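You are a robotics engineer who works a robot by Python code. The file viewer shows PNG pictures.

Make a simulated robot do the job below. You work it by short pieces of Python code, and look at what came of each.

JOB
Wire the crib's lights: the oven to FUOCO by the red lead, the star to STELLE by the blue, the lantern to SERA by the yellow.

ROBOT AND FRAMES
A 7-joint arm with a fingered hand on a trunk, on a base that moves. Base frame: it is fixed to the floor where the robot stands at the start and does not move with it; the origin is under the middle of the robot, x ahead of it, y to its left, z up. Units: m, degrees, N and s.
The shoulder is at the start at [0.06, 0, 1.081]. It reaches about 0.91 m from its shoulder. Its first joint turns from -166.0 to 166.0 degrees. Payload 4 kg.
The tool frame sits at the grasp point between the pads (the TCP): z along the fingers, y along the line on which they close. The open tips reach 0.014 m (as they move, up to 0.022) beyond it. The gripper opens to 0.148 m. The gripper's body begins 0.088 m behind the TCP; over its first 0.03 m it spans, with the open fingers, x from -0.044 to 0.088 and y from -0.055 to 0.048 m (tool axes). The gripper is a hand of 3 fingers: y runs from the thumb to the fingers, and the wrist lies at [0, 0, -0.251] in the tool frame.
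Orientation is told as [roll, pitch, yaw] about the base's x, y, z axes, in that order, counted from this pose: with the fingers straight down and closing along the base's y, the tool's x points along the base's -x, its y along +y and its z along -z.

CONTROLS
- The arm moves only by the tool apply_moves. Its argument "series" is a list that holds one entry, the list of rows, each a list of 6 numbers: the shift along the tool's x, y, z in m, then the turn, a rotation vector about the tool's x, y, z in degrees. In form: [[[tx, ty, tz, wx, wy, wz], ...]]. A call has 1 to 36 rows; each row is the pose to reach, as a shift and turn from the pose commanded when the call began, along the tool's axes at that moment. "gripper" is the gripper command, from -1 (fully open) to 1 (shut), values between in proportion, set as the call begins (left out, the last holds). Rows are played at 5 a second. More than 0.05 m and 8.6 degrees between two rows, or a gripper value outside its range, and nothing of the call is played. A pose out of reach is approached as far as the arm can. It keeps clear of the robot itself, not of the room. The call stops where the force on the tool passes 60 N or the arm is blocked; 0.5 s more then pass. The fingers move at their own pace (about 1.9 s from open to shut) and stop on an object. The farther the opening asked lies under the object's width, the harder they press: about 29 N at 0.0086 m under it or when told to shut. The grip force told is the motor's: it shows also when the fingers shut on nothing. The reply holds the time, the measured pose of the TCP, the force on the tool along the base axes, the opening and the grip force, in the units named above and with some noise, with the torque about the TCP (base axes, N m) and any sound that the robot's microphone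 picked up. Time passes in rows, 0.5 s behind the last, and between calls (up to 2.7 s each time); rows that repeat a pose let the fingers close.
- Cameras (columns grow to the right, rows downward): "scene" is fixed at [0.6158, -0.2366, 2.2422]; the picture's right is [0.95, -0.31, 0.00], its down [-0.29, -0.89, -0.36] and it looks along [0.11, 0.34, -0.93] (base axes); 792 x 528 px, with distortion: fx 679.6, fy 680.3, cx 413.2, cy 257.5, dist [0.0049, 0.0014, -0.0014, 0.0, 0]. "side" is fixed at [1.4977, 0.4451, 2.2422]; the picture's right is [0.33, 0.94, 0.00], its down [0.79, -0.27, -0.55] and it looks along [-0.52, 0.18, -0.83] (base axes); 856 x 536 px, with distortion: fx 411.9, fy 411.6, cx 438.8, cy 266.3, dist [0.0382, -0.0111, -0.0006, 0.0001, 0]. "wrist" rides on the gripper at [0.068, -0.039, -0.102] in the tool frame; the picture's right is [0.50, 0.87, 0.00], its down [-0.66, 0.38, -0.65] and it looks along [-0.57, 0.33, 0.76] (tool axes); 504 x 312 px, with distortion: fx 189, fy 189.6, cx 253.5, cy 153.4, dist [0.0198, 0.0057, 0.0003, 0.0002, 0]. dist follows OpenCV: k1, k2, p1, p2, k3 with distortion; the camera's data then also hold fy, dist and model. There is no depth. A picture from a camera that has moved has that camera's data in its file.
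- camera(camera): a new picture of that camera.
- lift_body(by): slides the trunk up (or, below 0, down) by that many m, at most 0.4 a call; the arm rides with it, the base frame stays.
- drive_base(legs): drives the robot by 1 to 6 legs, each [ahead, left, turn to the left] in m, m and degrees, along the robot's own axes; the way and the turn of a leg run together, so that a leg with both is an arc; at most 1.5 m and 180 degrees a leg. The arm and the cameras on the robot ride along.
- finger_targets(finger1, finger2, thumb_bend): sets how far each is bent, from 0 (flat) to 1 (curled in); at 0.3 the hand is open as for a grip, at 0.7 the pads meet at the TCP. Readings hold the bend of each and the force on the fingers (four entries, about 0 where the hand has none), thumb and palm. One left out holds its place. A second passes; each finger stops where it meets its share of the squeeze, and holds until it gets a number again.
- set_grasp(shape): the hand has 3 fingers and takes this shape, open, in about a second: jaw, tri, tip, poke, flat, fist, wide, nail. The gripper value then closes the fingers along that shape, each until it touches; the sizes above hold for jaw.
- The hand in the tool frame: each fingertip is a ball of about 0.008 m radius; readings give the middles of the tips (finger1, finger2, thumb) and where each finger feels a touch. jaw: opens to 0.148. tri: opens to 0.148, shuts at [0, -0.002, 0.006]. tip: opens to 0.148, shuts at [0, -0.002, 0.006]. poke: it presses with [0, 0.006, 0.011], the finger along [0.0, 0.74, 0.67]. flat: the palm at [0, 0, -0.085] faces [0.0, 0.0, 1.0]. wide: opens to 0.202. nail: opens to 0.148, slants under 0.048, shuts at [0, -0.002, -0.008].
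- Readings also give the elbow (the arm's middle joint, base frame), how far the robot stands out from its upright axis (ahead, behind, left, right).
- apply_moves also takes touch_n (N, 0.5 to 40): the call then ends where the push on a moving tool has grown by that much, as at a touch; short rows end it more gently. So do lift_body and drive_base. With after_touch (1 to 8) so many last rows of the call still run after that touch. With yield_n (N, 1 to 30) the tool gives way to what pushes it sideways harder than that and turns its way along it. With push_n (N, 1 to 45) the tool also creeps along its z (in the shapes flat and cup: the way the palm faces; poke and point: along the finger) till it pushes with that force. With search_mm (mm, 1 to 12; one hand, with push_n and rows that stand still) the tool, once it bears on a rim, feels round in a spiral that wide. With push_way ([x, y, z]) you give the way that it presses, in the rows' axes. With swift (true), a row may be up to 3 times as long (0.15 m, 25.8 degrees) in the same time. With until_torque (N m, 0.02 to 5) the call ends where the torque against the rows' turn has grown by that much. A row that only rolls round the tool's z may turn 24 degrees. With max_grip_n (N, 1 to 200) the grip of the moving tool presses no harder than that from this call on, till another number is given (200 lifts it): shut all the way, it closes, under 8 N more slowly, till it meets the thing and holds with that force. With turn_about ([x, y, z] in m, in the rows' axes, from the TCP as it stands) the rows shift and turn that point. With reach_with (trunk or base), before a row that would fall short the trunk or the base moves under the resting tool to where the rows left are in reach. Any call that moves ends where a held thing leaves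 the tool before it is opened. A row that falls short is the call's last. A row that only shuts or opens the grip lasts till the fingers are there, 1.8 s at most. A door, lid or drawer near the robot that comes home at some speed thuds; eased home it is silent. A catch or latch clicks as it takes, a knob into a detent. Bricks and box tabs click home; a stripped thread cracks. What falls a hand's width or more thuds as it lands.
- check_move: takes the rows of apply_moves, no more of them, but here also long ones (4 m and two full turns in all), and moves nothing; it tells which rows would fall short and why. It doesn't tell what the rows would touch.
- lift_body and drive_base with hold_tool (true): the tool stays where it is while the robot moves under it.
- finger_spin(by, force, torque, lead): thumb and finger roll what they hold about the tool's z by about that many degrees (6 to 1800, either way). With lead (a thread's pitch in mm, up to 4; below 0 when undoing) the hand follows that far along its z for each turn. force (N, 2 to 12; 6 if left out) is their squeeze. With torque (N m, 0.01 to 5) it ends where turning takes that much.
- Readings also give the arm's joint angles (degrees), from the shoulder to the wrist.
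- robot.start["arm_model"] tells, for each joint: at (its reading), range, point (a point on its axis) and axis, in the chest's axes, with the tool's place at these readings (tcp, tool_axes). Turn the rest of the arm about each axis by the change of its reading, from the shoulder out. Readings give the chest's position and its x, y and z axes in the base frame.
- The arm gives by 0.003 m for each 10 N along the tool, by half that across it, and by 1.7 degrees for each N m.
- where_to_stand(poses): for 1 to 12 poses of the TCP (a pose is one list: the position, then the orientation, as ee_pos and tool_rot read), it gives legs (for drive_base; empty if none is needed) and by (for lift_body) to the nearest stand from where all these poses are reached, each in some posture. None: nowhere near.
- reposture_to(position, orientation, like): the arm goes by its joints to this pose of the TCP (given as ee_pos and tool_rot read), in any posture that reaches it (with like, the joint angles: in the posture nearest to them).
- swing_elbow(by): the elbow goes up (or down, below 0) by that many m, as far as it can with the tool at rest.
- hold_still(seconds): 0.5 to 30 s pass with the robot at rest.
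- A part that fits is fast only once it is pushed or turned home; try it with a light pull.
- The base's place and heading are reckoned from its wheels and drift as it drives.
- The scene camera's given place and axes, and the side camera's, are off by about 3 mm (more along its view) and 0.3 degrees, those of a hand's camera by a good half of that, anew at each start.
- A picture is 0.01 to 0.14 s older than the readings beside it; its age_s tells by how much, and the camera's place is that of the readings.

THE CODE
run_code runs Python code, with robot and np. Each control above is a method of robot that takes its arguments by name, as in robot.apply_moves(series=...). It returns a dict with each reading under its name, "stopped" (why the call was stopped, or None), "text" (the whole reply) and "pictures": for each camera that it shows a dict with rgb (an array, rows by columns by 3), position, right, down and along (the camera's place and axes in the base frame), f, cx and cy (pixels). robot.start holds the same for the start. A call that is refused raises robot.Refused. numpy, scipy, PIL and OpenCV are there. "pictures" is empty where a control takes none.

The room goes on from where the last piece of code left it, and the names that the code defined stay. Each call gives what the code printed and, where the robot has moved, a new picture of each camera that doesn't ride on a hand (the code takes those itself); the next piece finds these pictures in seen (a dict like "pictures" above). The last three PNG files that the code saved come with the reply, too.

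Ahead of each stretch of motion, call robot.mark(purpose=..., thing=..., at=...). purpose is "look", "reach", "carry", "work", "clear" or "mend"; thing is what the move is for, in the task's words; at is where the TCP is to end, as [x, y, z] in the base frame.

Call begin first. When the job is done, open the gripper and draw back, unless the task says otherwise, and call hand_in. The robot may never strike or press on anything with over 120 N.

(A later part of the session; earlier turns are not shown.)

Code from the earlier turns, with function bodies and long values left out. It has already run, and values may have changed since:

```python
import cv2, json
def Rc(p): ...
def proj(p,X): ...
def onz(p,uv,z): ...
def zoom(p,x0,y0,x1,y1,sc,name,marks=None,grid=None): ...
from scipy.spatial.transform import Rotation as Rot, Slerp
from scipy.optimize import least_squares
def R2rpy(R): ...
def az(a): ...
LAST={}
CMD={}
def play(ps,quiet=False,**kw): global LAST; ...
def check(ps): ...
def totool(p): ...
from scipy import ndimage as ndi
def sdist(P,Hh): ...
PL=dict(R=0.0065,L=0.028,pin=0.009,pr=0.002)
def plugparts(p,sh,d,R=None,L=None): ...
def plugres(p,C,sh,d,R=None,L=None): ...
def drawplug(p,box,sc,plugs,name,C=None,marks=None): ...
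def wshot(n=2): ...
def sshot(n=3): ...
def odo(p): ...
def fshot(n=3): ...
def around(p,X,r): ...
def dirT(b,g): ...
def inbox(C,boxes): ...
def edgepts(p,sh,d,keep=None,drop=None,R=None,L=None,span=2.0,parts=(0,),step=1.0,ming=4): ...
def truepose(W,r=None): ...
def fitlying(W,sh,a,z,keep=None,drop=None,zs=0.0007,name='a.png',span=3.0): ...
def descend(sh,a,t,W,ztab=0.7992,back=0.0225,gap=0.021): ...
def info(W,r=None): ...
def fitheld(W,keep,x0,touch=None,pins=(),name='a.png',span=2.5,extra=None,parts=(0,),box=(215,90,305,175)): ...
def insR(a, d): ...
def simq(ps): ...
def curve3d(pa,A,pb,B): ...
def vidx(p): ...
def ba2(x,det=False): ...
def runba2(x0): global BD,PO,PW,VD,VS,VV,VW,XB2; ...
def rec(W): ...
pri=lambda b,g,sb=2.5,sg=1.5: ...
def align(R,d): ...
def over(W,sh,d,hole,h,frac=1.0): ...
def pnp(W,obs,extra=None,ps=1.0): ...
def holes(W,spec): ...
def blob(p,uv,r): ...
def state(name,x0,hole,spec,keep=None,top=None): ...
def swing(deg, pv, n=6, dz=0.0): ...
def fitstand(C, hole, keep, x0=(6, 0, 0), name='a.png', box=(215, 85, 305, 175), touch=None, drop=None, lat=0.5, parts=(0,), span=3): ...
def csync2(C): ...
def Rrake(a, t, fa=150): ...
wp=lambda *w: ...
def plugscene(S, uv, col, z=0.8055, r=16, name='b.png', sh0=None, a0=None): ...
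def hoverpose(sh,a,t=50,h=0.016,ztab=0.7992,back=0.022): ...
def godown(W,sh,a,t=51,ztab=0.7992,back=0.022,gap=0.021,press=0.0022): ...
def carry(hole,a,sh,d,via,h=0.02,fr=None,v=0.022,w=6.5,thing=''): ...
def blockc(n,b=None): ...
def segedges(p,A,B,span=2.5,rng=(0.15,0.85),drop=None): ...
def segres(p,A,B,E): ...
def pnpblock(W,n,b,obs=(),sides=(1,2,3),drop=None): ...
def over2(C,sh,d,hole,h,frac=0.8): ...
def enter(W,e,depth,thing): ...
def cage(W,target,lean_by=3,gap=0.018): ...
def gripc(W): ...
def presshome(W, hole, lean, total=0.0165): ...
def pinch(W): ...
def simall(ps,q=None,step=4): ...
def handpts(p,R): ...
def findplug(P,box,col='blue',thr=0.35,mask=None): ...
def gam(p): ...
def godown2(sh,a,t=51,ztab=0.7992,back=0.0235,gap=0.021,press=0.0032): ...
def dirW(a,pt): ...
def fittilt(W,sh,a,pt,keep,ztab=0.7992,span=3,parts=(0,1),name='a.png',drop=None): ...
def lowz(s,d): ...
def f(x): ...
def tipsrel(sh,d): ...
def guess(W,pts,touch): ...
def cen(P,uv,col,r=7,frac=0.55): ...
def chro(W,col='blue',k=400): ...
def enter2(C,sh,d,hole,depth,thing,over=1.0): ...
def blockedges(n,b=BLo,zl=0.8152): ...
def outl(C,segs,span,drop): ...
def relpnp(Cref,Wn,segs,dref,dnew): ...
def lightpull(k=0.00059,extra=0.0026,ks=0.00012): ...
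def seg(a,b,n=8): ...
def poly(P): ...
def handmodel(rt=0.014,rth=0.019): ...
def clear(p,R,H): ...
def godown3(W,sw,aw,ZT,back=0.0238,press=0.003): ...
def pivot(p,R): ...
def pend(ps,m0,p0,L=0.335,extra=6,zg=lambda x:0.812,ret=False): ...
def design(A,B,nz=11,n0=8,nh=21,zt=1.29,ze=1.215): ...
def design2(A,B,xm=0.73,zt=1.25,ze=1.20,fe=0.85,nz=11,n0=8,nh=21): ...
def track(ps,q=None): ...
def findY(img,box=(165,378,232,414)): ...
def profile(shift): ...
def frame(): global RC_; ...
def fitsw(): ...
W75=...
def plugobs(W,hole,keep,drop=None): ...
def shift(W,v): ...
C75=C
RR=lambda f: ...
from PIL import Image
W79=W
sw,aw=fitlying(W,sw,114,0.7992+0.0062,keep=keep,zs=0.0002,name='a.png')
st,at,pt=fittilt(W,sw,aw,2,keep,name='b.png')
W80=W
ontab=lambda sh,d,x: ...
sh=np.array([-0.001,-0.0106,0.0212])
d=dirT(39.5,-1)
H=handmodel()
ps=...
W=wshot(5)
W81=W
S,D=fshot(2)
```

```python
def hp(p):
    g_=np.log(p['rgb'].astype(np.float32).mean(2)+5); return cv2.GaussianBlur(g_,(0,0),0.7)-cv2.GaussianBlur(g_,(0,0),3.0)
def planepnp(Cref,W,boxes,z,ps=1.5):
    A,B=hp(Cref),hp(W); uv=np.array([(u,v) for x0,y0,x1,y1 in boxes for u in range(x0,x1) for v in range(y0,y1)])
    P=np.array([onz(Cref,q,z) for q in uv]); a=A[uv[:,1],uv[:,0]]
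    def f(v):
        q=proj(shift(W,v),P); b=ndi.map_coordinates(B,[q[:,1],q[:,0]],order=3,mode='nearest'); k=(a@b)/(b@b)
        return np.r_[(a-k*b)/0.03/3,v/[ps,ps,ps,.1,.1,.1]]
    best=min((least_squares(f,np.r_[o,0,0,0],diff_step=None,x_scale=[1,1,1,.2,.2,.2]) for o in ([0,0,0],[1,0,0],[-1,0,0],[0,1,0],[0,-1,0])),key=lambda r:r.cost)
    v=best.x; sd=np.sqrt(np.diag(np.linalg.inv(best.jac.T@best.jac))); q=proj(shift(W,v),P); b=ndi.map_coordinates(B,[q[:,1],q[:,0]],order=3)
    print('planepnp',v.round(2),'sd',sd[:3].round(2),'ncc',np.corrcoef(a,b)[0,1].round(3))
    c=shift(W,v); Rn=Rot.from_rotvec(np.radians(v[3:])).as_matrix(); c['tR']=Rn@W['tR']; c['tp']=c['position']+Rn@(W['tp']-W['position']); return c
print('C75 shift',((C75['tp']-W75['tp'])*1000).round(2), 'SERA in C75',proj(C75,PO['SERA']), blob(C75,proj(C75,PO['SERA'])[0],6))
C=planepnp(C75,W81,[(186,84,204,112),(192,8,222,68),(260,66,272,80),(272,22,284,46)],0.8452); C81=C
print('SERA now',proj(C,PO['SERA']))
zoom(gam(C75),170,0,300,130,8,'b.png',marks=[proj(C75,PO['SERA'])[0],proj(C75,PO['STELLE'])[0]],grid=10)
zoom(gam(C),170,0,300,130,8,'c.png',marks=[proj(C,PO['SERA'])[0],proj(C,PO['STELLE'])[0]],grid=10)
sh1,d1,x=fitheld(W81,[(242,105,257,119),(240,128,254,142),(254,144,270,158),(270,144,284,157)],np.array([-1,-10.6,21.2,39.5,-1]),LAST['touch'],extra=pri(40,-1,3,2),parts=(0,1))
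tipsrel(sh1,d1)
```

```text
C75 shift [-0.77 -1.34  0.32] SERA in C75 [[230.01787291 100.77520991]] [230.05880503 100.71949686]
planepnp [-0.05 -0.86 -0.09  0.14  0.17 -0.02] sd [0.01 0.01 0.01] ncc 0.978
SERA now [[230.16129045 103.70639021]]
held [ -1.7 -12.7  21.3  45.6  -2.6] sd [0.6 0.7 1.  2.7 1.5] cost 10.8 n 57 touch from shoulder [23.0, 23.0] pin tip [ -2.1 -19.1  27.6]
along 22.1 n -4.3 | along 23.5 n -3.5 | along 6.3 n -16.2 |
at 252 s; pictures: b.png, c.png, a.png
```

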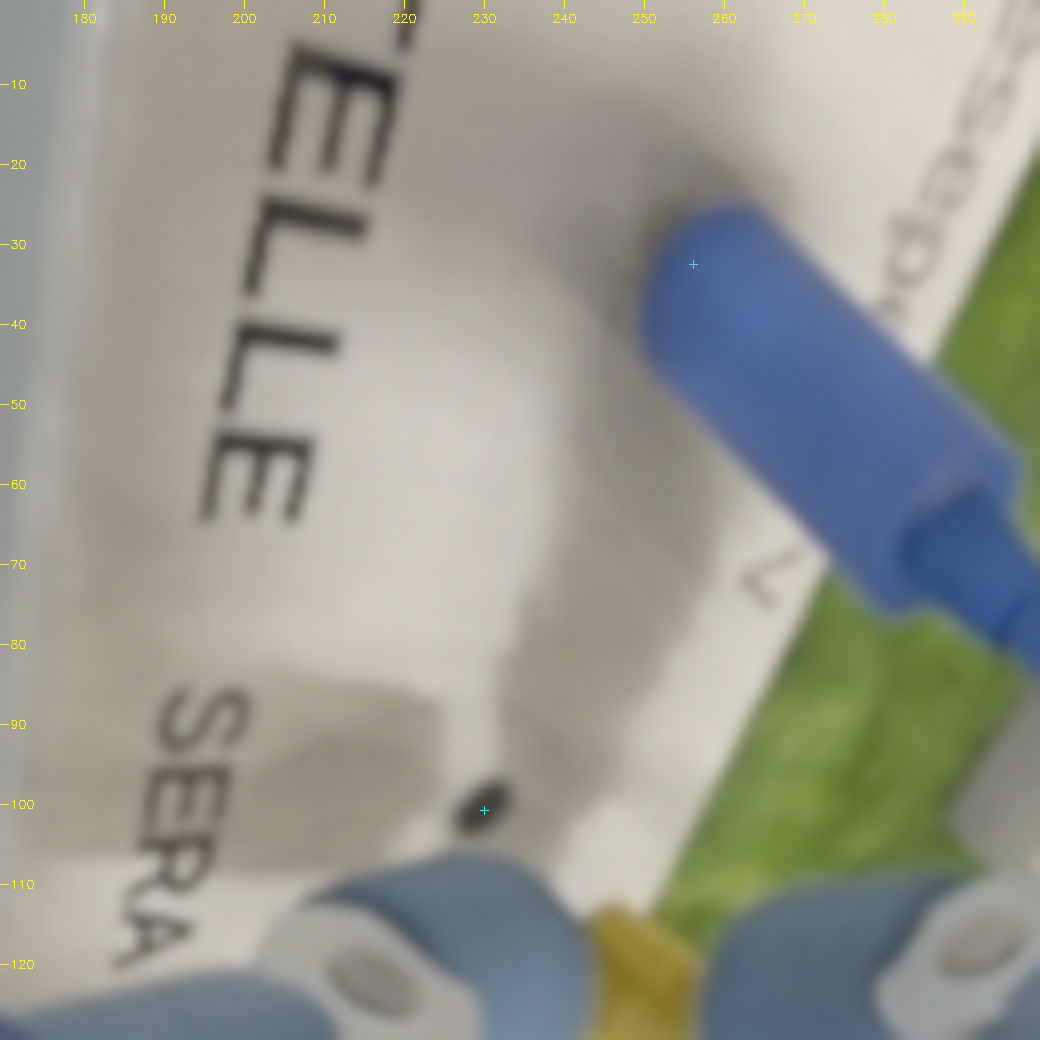

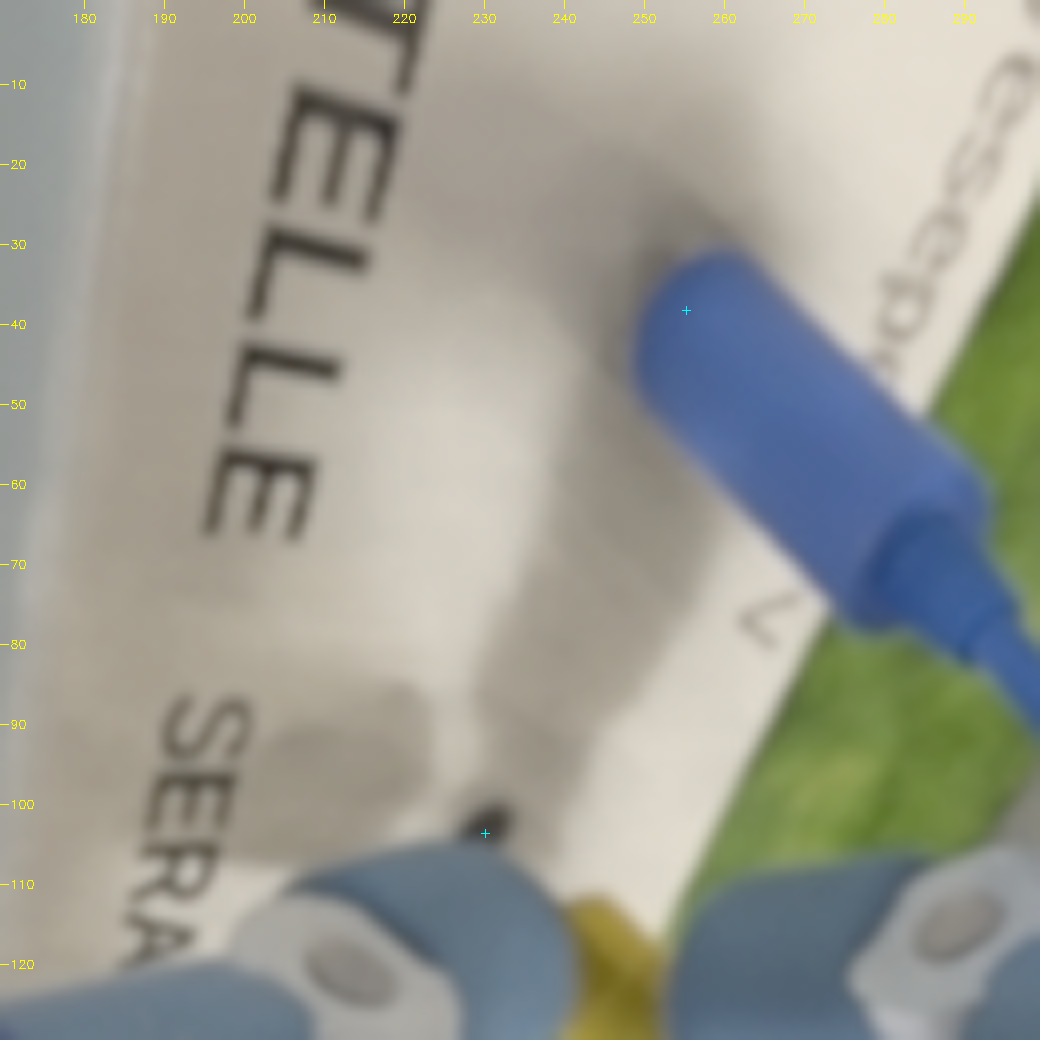

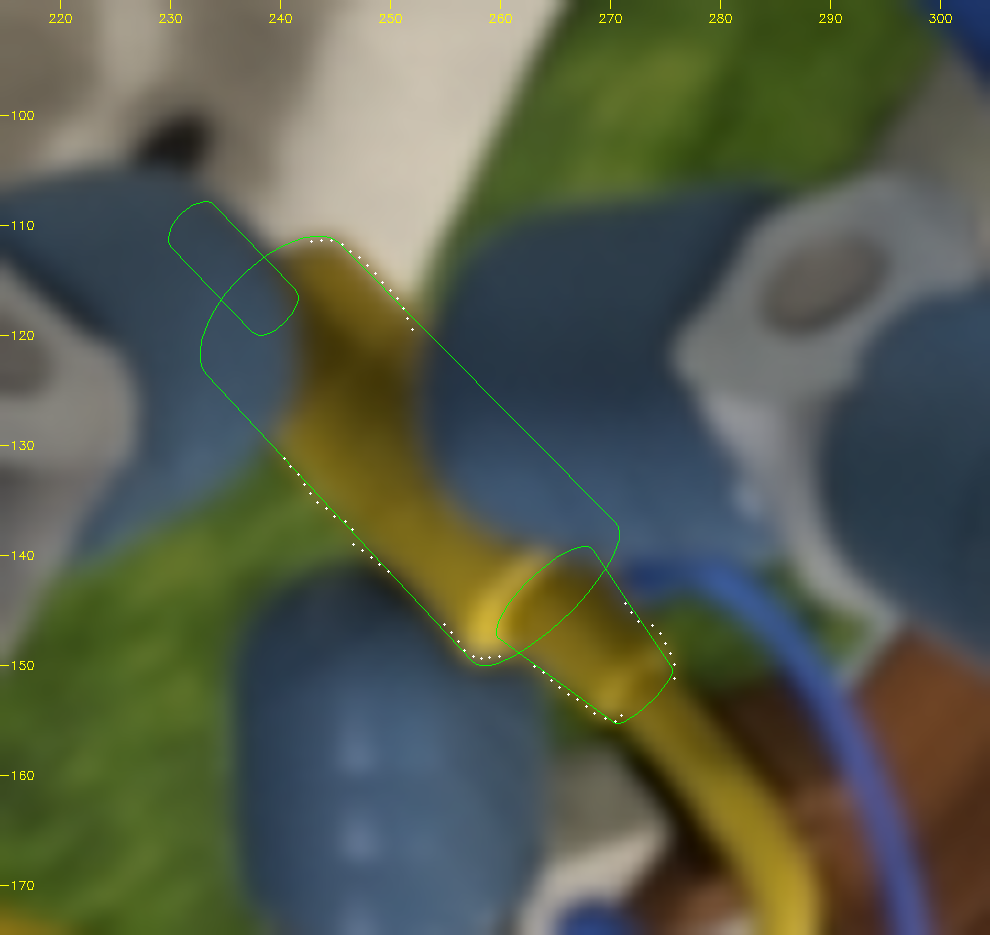

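```python
def lin(p,gm=2.2):
    q=dict(p); q['rgb']=(255*2.0*(p['rgb']/255.)**gm); return q
def fitheld2(W,keep,x0,touch,extra=None,gm=2.2,name=None,parts=(0,1)):
    T=totool(lin(W,gm)); x=np.array(x0,float); tc=[np.array(t) for t in touch[:2]]
    for it in range(4):
        E=edgepts(T,x[:3]/1000,dirT(x[3],x[4]),keep,span=2.0 if it<2 else 1.2,parts=parts,ming=2)
        def f(x):
            sh=x[:3]/1000; d=dirT(x[3],x[4]); res=list(plugres(T,E,sh,d)/0.3/np.sqrt(max(1,len(E)/10)))
            m=(tc[0]+tc[1])/2; e=(m-sh)-d*((m-sh)@d); res+=[e[0]/0.0004,e[1:]@[d[2],-d[1]]/0.0008,x[4]/3]
            if extra: res+=list(extra(sh,d,x))
            return np.array(res)
        r=least_squares(f,x,loss='soft_l1',f_scale=1.0); x=r.x
    sd=np.sqrt(np.diag(np.linalg.inv(r.jac.T@r.jac))); sh=x[:3]/1000; d=dirT(x[3],x[4])
    print('held',x.round(1),'sd',sd.round(1),'cost',round(r.cost,1),'n',len(E),'pin tip',((sh+d*PL['pin'])*1000).round(1))
    if name: drawplug(totool(W),(215,90,305,175),11,[(sh,d)],name,E)
    return sh,d,x
K2=[(242,105,257,119),(240,128,254,142),(254,144,270,158),(270,144,284,157)]
t80=[[0.006,0.002,0.0032],[-0.0067,0.0021,0.0031]]; t81=LAST['touch']; tm=(np.array(t80)+np.array(t81[:2]))/2
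x0=[-1,-10.6,21.2,39.5,-1]
for gm in (1,2.2):
    print('gamma',gm)
    fitheld2(W80,K2,x0,tm,gm=gm); fitheld2(W81,K2,x0,tm,gm=gm,name='a.png')
    fitheld2(W80,K2,x0,tm,gm=gm,extra=pri(39,0,2,2)); fitheld2(W81,K2,x0,tm,gm=gm,extra=pri(40,0,2,2))
# the same test on the plug that lay on the table
for gm in (1,2.2):
    T=lin(W79,gm); x=np.r_[sw*1000,114.,0]
    for it in range(4):
        E=edgepts(T,x[:3]/1000,dirW(x[3],x[4]),[(244,105,258,120),(242,126,254,141),(256,144,280,158),(272,141,280,153)],span=1.6,parts=(0,1),ming=2)
        r=least_squares(lambda x:plugres(T,E,x[:3]/1000,dirW(x[3],x[4]))/np.sqrt(len(E)/10)/.3,x,loss='soft_l1'); x=r.x
    print(gm,x.round(1),round(r.cost,1))
```

```text
gamma 1
held [ -1.  -11.9  21.1  41.2  -2.9] sd [0.5 0.6 0.9 2.6 1.6] cost 10.7 n 62 pin tip [ -1.5 -17.8  27.8]
held [  0.  -13.3  18.   52.    1. ] sd [0.6 0.6 1.  3.8 2.2] cost 7.9 n 60 pin tip [  0.2 -20.4  23.5]
held [ -1.3 -11.6  21.5  40.   -3.4] sd [0.5 0.5 0.9 1.7 1.1] cost 12.1 n 59 pin tip [ -1.8 -17.4  28.4]
held [ -0.4 -12.8  18.5  48.2  -1. ] sd [0.5 0.5 0.9 2.7 1.5] cost 13.2 n 59 pin tip [ -0.6 -19.5  24.5]
gamma 2.2
held [  1.5 -16.   17.8  53.5   3.4] sd [1.  0.9 1.5 4.9 2.9] cost 6.5 n 57 pin tip [  2.1 -23.3  23.2]
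held [  0.6 -13.5  17.4  53.9   2.2] sd [0.8 0.7 1.2 4.9 2.9] cost 10.7 n 61 pin tip [  1.  -20.8  22.7]
held [ -1.3 -12.5  21.2  42.   -3.3] sd [0.6 0.6 0.9 2.3 1.4] cost 10.5 n 58 pin tip [ -1.8 -18.5  27.9]
held [  0.  -12.9  18.3  49.1  -0.6] sd [0.6 0.5 0.9 2.6 1.5] cost 14.2 n 59 pin tip [ -0.1 -19.7  24.2]
1 [654.2 200.3 807.3 120.8   9.2] 6.3
2.2 [653.  200.9 806.9 120.    6.4] 3.2
at 252 s; pictures: a.png
```

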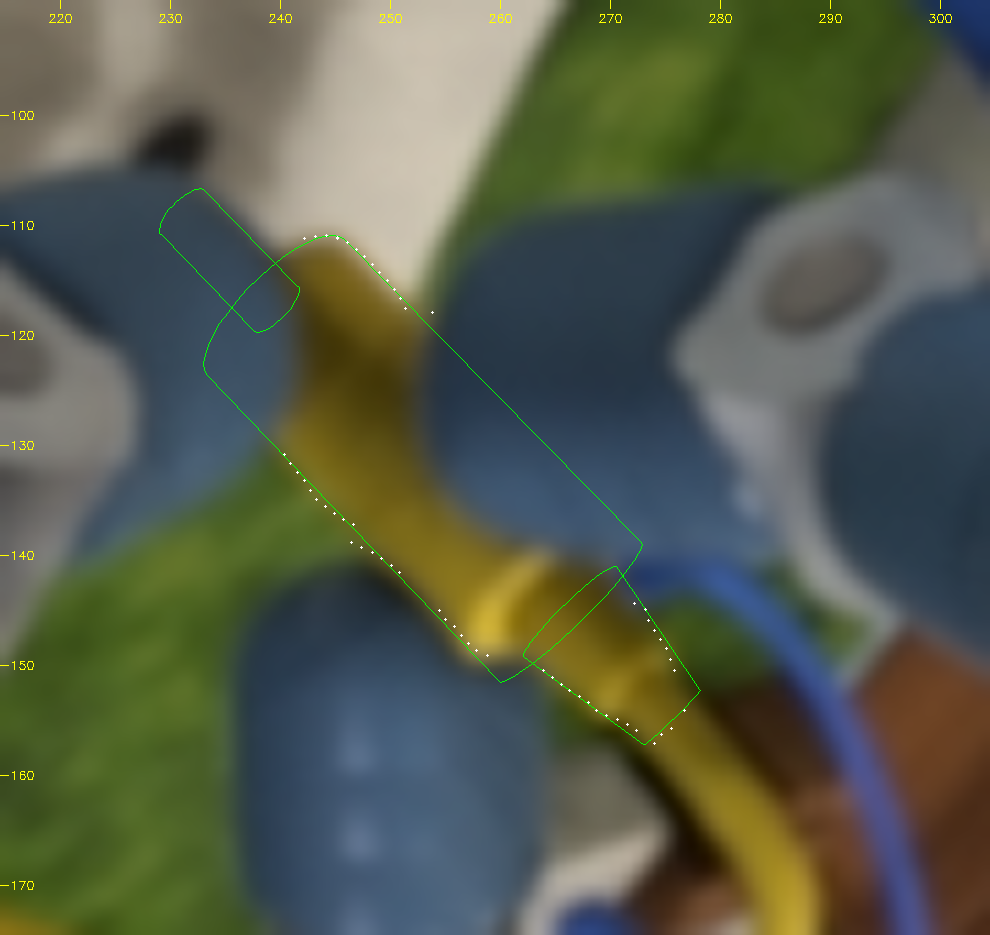

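```python
def cross(p,a,n,ch,gm,span=3.0):
    o=np.arange(-span,span+.01,.05); xy=np.array(a,float)+o[:,None]*np.array(n)/np.linalg.norm(n)
    im=(p['rgb']/255.)**gm; im=im@np.array(ch,float)
    pr=ndi.map_coordinates(im,[xy[:,1],xy[:,0]],order=3); mid=(pr[:8].mean()+pr[-8:].mean())/2
    i=np.nonzero(np.diff(np.sign(pr-mid)))[0]; return round(float(o[i[np.abs(o[i]).argmin()]]),2) if len(i) else None
for gm in (1,2.2):
    print('gamma',gm)
    for a,n in [((244,111.3),(0,-1)),((246,111.8),(.4,-.9)),((248,113.3),(.72,-.69)),((249.5,115),(.75,-.66)),((251,116.7),(.75,-.66))]:
        print(a,[cross(p,a,n,(0,0,1),gm) for p in (W80,W81)],[cross(p,a,n,(1,0,-1),gm) for p in (W80,W81)])
    for a,n in [((241.5,132),(-.75,.66)),((243.5,134.3),(-.75,.66)),((245.5,136.7),(-.75,.66)),((251,143),(-.75,.66)),((254,146.3),(-.75,.66)),((258,149.6),(0,1)),((267,153.8),(-.55,.83))]:
        print(a,[cross(p,a,n,(1,-.7,-.3),gm) for p in (W80,W81)],[cross(p,a,n,(1,0,-1),gm) for p in (W80,W81)])
    for a,n in [((228,104.5),(0,-1)),((241,121),(1,0)),((253,125),(-1,0)),((272,108),(0,-1)),((236.5,160),(-1,0))]:
        print('finger',a,[cross(p,a,n,(1,1,1) if a[0] in(228,272) else (1,0,-1),gm) for p in (W80,W81)])
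T=totool(W81)
for b in (38.5,40.5,43,45.5):
    dd=dirT(b,-3.5); m=np.array([-0.0007,0.0034,0.0049]); s_=m+dd*0.0228
    hs=plugparts(T,s_,dd); nn=np.array([.75,-.66]); print(b,(s_*1000).round(1),'edge',round(float(sdist(np.array([[249.5,115.]]),hs[0])[0]),2),'top',hs[0][hs[0][:,1].argmin()].round(2),'low',round(float(sdist(np.array([[243.5,134.3]]),hs[0])[0]),2),'corner',hs[0][hs[0][:,1].argmax()].round(2))
a_=zoom(gam(W80),225,98,290,165,9,None,grid=10); b_=zoom(gam(W81),225,98,290,165,9,None,grid=10); Image.fromarray(np.hstack([a_,b_])).save('a.png')
```

```text
gamma 1
(244, 111.3) [-0.6, -0.15] [-0.15, -0.5]
(246, 111.8) [-1.0, -0.3] [-0.15, -0.4]
(248, 113.3) [-1.45, -0.4] [-0.1, -0.3]
(249.5, 115) [-1.7, -0.35] [-0.0, -0.2]
(251, 116.7) [-1.65, -0.7] [0.15, 0.1]
(241.5, 132) [0.35, 0.3] [0.25, 0.35]
(243.5, 134.3) [0.4, 0.25] [0.25, 0.35]
(245.5, 136.7) [0.25, -0.0] [0.15, 0.05]
(251, 143) [0.2, -0.35] [-0.0, -0.45]
(254, 146.3) [0.2, -0.4] [0.05, -0.55]
(258, 149.6) [-0.15, -0.2] [-0.3, -0.3]
(267, 153.8) [0.35, -0.2] [0.2, -0.0]
finger (228, 104.5) [-0.5, 2.75]
finger (241, 121) [0.2, 0.35]
finger (253, 125) [0.4, 0.5]
finger (272, 108) [1.15, -0.0]
finger (236.5, 160) [-2.15, 0.65]
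gamma 2.2
(244, 111.3) [-0.05, 0.4] [0.05, 2.2]
(246, 111.8) [-0.75, 0.3] [-0.05, 2.3]
(248, 113.3) [-1.3, 0.15] [-0.2, 2.5]
(249.5, 115) [-1.6, 0.15] [-0.15, -2.7]
(251, 116.7) [1.5, -0.35] [-0.05, 2.35]
(241.5, 132) [0.65, 0.15] [0.8, 0.35]
(243.5, 134.3) [0.7, 0.35] [0.8, 0.75]
(245.5, 136.7) [0.5, -0.1] [0.6, 0.05]
(251, 143) [-0.45, -1.05] [-0.45, -1.0]
(254, 146.3) [-0.4, -1.0] [-0.4, -0.95]
(258, 149.6) [-0.75, -0.75] [-0.65, -0.7]
(267, 153.8) [-0.1, -0.85] [-0.05, -0.75]
finger (228, 104.5) [-0.3, 2.75]
finger (241, 121) [-0.0, -0.35]
finger (253, 125) [-0.1, 0.15]
finger (272, 108) [1.25, 0.35]
finger (236.5, 160) [0.9, 0.55]
38.5 [ -2.1 -10.8  22.7] edge -0.29 top [245.18 111.54] low 0.32 corner [258.35 150.33]
40.5 [ -2.1 -11.4  22.2] edge 0.17 top [244.43 111.5 ] low -0.0 corner [258.51 150.33]
43 [ -2.1 -12.1  21.5] edge 0.73 top [243.5  111.49] low -0.39 corner [258.   150.33]
45.5 [ -2.1 -12.8  20.9] edge 1.28 top [242.6  111.52] low -0.78 corner [258.24 150.36]
at 252 s; pictures: a.png
```

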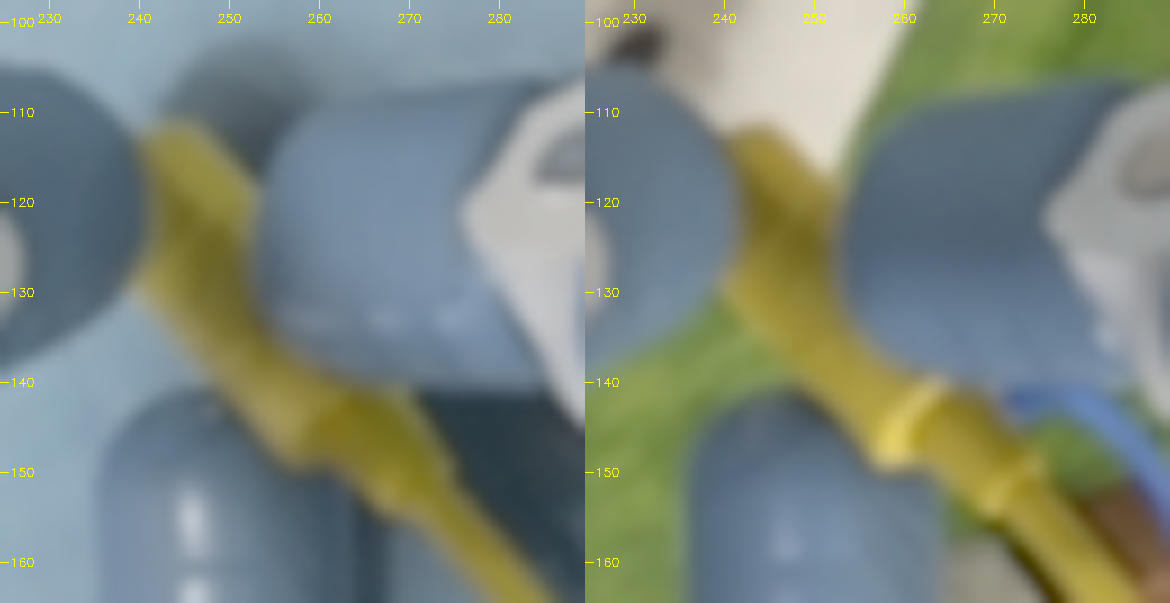

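```python
sh=np.array([-0.0018,-0.01115,0.02205]); d=dirT(41,-3)
print('pin now',((C81['tp']+C81['tR']@(sh+d*PL['pin'])-PO['SERA'])*1000).round(1))
r=enter2(C81,sh,d,'SERA',0.0058,'yellow plug into SERA')
W=wshot(5); info(W); W82=W
zoom(gam(W),170,40,340,190,7,'b.png',grid=10)
```

```text
pin now [-1.  -0.1  8.2]
stopped: None | clock: 254.2 | ee_pos: [0.8024, 0.0808, 0.8755] | tool_rot: [42.5, 2.9, -94.7] | wrist_force: [0.4, 0.6, 5.8] | moment: [0.04, 0.0, 0.02] | finger_gap: 0.0096 | finger_force: 9.9 | bend: [0.7, 0.7, 0.63] | finger forces: [10.3, 9.6, 0.0, 0.0, 0.1, 0.1] | fingertips: [[0.0107, 0.0025, 0.0025], [-0.0121, 0.003, 0.0022], [0.0006, -0.0196, 0.0053]] | joint angles: [27.1, 30.9, 22.9, 133.8, 11.2, -25.6, -17.6]
  + mean force [-0.02, 0.38, 4.49]
  + touch [[0.0062, 0.0028, 0.004], [-0.006, 0.0039, 0.0031], None]
  + joints allow a turn about the tool's z of [290.0, -290.0]
cam tool [0.8008 0.0797 0.8736] [ 42.5    2.96 -94.67] tips [[0.8052, 0.0901, 0.874], [0.8035, 0.0673, 0.8734], [0.7901, 0.0821, 0.8565]]
touch world [[0.806, 0.0855, 0.8728], [0.8052, 0.0733, 0.8736], None]
at 254 s; pictures: scene, side, b.png
```

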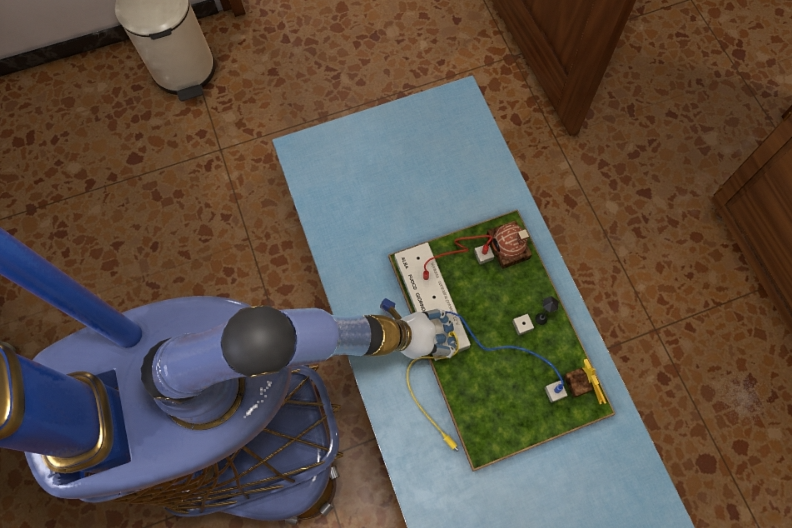

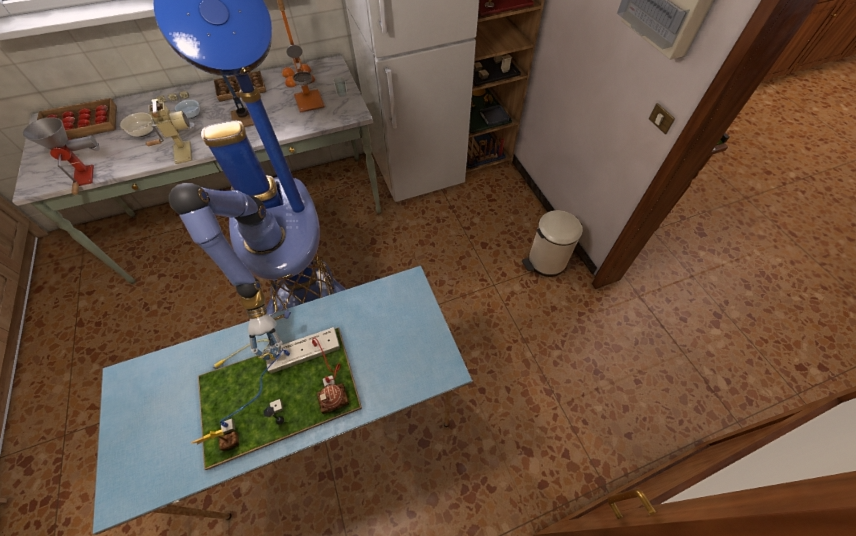

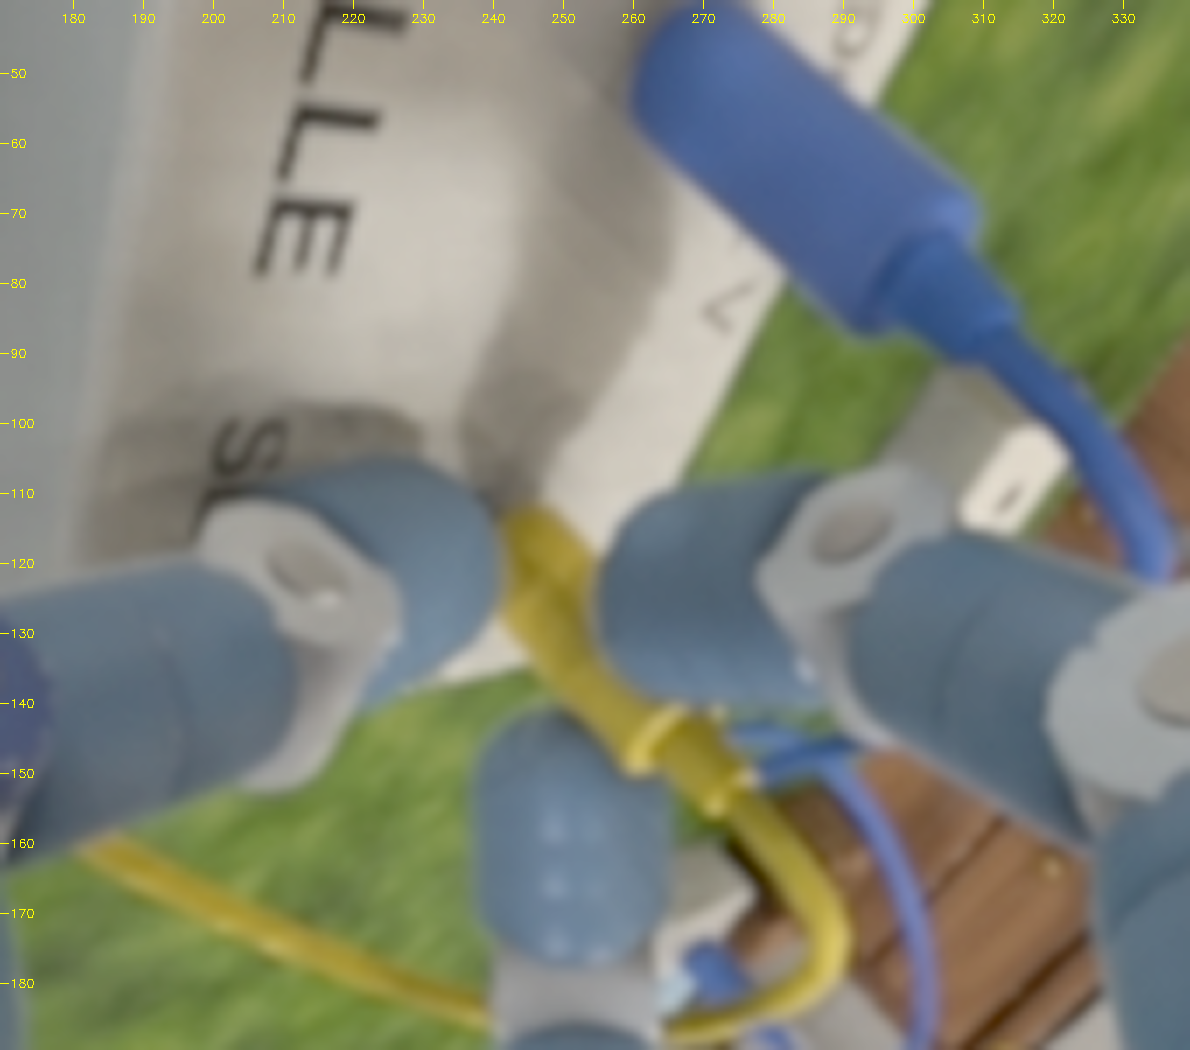

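```python
C=planepnp(C75,W82,[(188,84,204,96),(192,8,222,68),(260,66,272,80),(272,22,284,46)],0.8452); C82=C
tc=np.array(LAST['touch'][:2]); tp_=np.array(LAST['fingertips'][:2])
print('pinch',((C['tp']+C['tR']@tc.mean(0)-PO['SERA'])*1000).round(1),'tips',((C['tp']+C['tR']@tp_.mean(0)-PO['SERA'])*1000).round(1))
s2,d2,x=fitheld(W82,[(242,105,257,119),(240,126,254,142),(254,144,270,158),(272,144,286,158)],np.array([-1.5,-10,22,41,-3]),LAST['touch'],extra=pri(41,-3,1.5,1.5),parts=(0,1))
print('pin tip',((C['tp']+C['tR']@(s2+d2*PL['pin'])-PO['SERA'])*1000).round(1),'axis',(C['tR']@d2).round(3))
print('SERA px',proj(C,PO['SERA']))
```

```text
planepnp [ 0.16  0.69  0.03 -0.09 -0.16 -0.07] sd [0.01 0.   0.01] ncc 0.961
pinch [-2.1 -0.2 28.5] tips [-3.4 -0.9 28.9]
held [-1.4 -9.9 22.4 40.4 -3.4] sd [0.4 0.4 0.7 1.2 0.7] cost 12.5 n 68 touch from shoulder [22.7, 23.3] pin tip [ -1.9 -15.8  29.2]
pin tip [ 1.2 -0.9 -3.4] axis [ 0.038 -0.013 -0.999]
SERA px [[238.20745723 112.85853465]]
at 254 s; pictures: a.png
```

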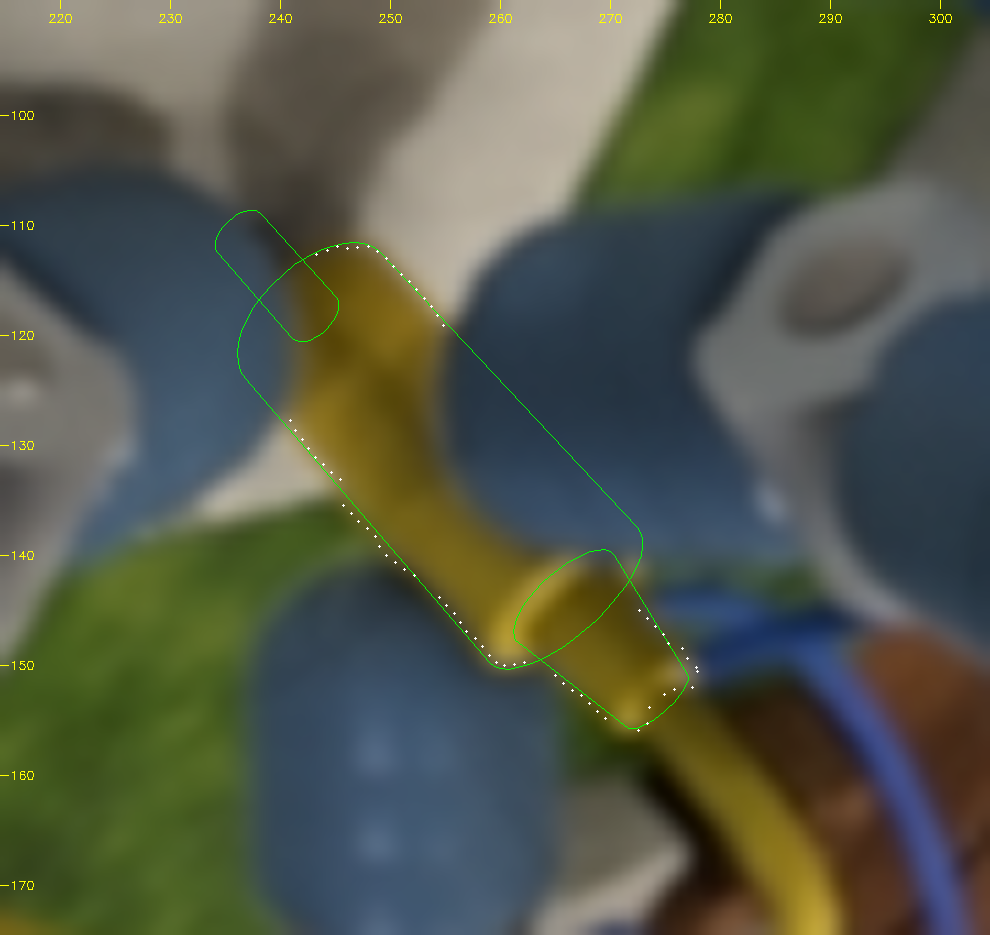

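```python
pv=(tc.mean(0)+tp_.mean(0))/2; pv[0]=0
keepCMD=dict(CMD); csync2(C82)
ps=swing(28,pv,8,0.0010)
for p,R in ps[1::2]: print(p.round(4),R2rpy(R).round(1),clear(p,R,H))
robot.mark(purpose='work',thing='yellow plug into SERA',at=[float(v) for v in ps[-1][0]])
r=play(ps)
W=wshot(5); info(W); W83=W
zoom(gam(W),170,40,340,190,7,'b.png',grid=10)
```

```text
[0.801  0.0802 0.8742] [ 35.7   2.9 -94.7] {'blue plug': 'f1 11', 'blue cord': 'f1 -2', 'red plug': 'f1 97', 'red cord': 'f1 99'}
[0.8011 0.0801 0.8745] [ 28.7   2.9 -94.7] {'blue plug': 'f1 11', 'blue cord': 'f1 -4', 'red plug': 'f1 98', 'red cord': 'f1 100'}
[0.8013 0.0801 0.8747] [ 21.7   2.9 -94.7] {'blue plug': 'f1 11', 'blue cord': 'f1 -5', 'red plug': 'f1 98', 'red cord': 'f1 100'}
[0.8015 0.0801 0.875 ] [ 14.7   2.9 -94.7] {'blue plug': 'f1 11', 'blue cord': 'f1 -7', 'red plug': 'f1 99', 'red cord': 'f1 101'}
stopped: None | clock: 256.2 | ee_pos: [0.8029, 0.08, 0.8757] | tool_rot: [14.2, 2.9, -94.9] | wrist_force: [1.2, 0.3, 2.9] | moment: [0.01, -0.06, 0.0] | finger_gap: 0.0102 | finger_force: 10.0 | bend: [0.7, 0.7, 0.63] | finger forces: [9.6, 9.5, 0.1, 0.1, 0.1, 0.0] | fingertips: [[0.0107, 0.0025, 0.0025], [-0.0121, 0.003, 0.0022], [0.0006, -0.0196, 0.0053]] | joint angles: [-1.5, 31.4, -9.8, 110.7, 19.2, 25.3, -17.4]
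  + touch [[0.0058, 0.0038, 0.0056], [-0.0061, 0.0048, 0.0051], None]
  + joints allow a turn about the tool's z of [230.0, -220.0]
cam tool [0.8014 0.0805 0.8744] [ 14.21   2.87 -94.93] tips [[0.8053, 0.091, 0.8732], [0.8038, 0.0683, 0.8724], [0.7838, 0.0831, 0.8645]]
touch world [[0.8069, 0.0861, 0.8702], [0.8067, 0.0741, 0.8704], None]
at 256 s; pictures: scene, side, b.png
```

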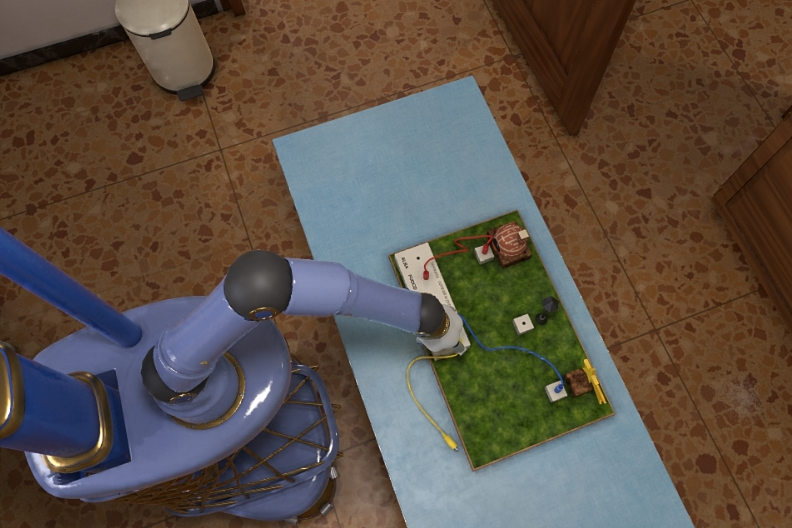

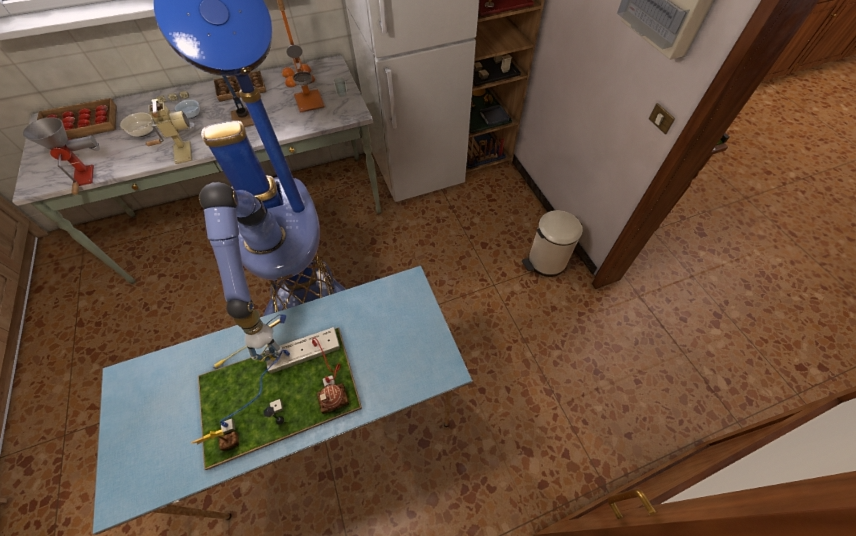

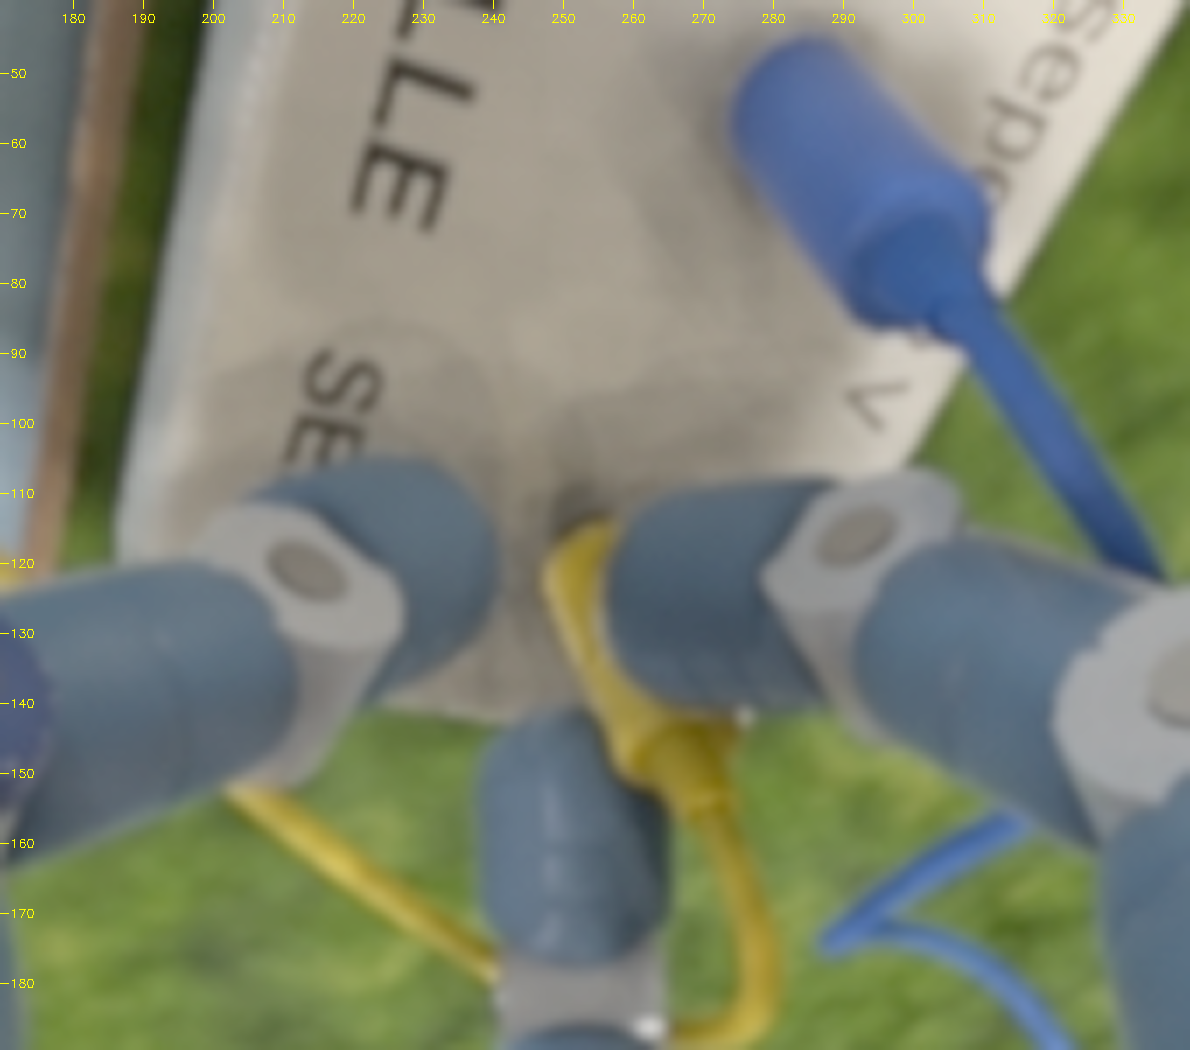

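```python
C=planepnp(C82,W83,[(200,98,212,108),(204,36,228,82),(269,78,279,89)],0.8452); C83=C
s3,d3,x3=fitstand(C,'SERA',[(244,110,258,142),(254,142,278,158)],x0=(5.5,0,0),touch=LAST['touch'],parts=(0,1))
tgt=PO['SERA']+az(-5)*0.002+[0,0,0.0235]
print('grip point now',((C['tp']+C['tR']@[0,0,0.006]-PO['SERA'])*1000).round(1),'to',((tgt-PO['SERA'])*1000).round(1))
```

```text
planepnp [ 0.07 -0.96  0.03 -0.06 -0.24  0.03] sd [0.01 0.01 0.01] ncc 0.972
standing: gap mm, lean x,y deg, side [ 5.   2.8 -1.1 -0.3 -0.3] sd [0.7 1.2 1.3 0.4 0.4] cost 6.7 54
 touch over shoulder [20.3, 20.7]
grip point now [-4.6 -0.5 23.8] to [ 2.  -0.2 23.5]
at 256 s; pictures: a.png
```

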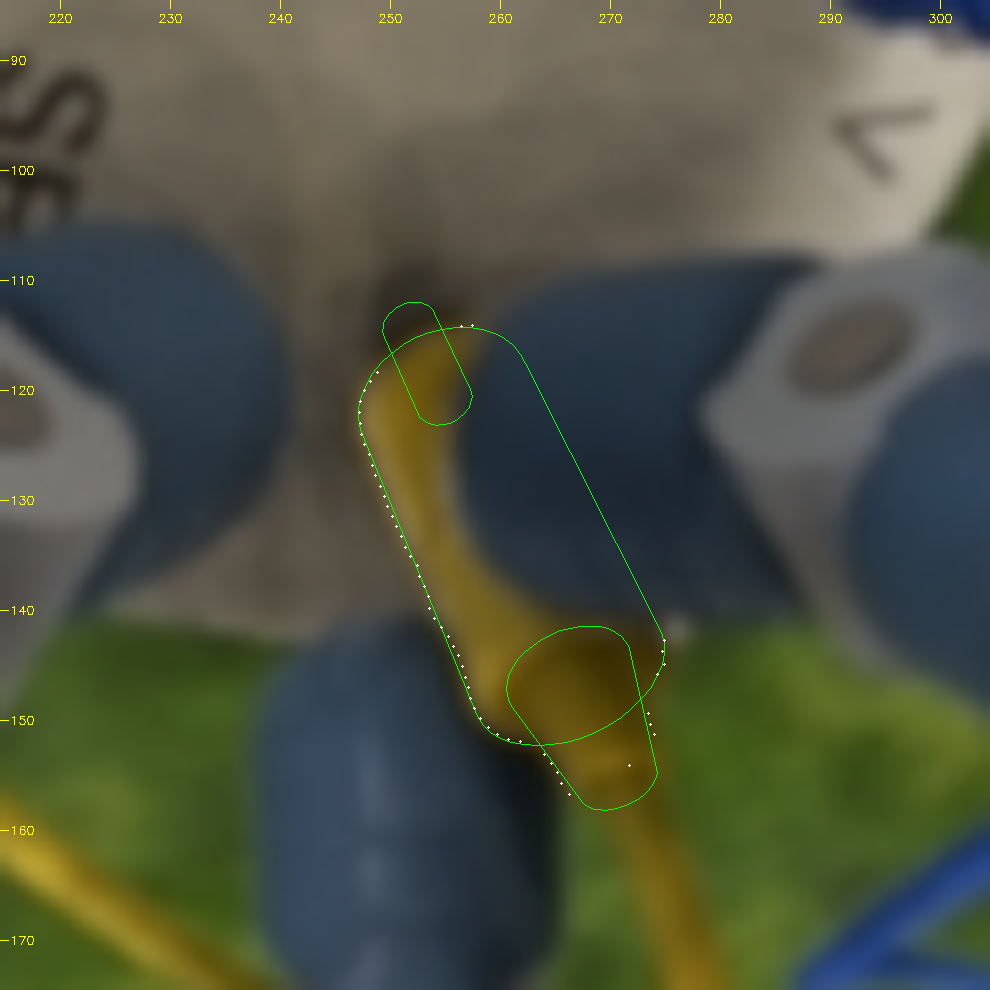

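```python
robot.mark(purpose='work',thing='yellow plug into SERA',at=[float(v) for v in tgt])
r=cage(C83,tgt,lean_by=0,gap=0.021)
W=wshot(5); info(W); W84=W
C=planepnp(C83,W84,[(211,88,226,100),(216,30,240,76),(289,91,301,103)],0.8452); C84=C
s3,d3,x3=fitstand(C,'SERA',[(236,110,262,140),(250,140,278,158)],x0=(5,0,0),parts=(0,1))
for t in LAST['fingertips']:
    v=C['tp']+C['tR']@np.array(t)-s3; e=v-d3*(v@d3); print('over shoulder',round(-v@d3*1000,1),'radial',(e*1000).round(1),round(np.linalg.norm(e)*1000,1))
```

```text
stopped: None | clock: 257.5 | ee_pos: [0.8088, 0.0802, 0.8732] | tool_rot: [14.0, 2.7, -94.9] | wrist_force: [-0.2, 0.2, -0.1] | moment: [0.01, -0.02, 0.01] | finger_gap: 0.022 | finger_force: 0.0 | bend: [0.63, 0.63, 0.64] | finger forces: [0.0, 0.0, 0.0, 0.0, 0.1, 0.1] | fingertips: [[0.0174, 0.011, 0.0056], [-0.0175, 0.0102, 0.006], [0.0004, -0.0192, 0.0062]] | joint angles: [-1.8, 32.5, -10.0, 109.0, 19.0, 26.0, -16.8]
  + joints allow a turn about the tool's z of [230.0, -220.0]
cam tool [0.8085 0.0807 0.873 ] [ 14.04   2.77 -94.92] tips [[0.822, 0.0971, 0.8711], [0.8183, 0.0625, 0.8688], [0.7915, 0.0831, 0.8624]]
planepnp [-0.1  -0.91 -0.    0.09  0.13 -0.02] sd [0.01 0.01 0.01] ncc 0.983
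standing: gap mm, lean x,y deg, side [ 8.1  2.7 -2.1 -0.4  0.8] sd [1.1 1.7 1.9 0.5 0.5] cost 13.6 63
over shoulder 17.7 radial [12.9 16.4 -0. ] 20.9
over shoulder 16.5 radial [  9.3 -18.3  -1.1] 20.5
over shoulder 8.1 radial [-17.1   2.1   0.9] 17.3
at 258 s; pictures: scene, side, a.png
```

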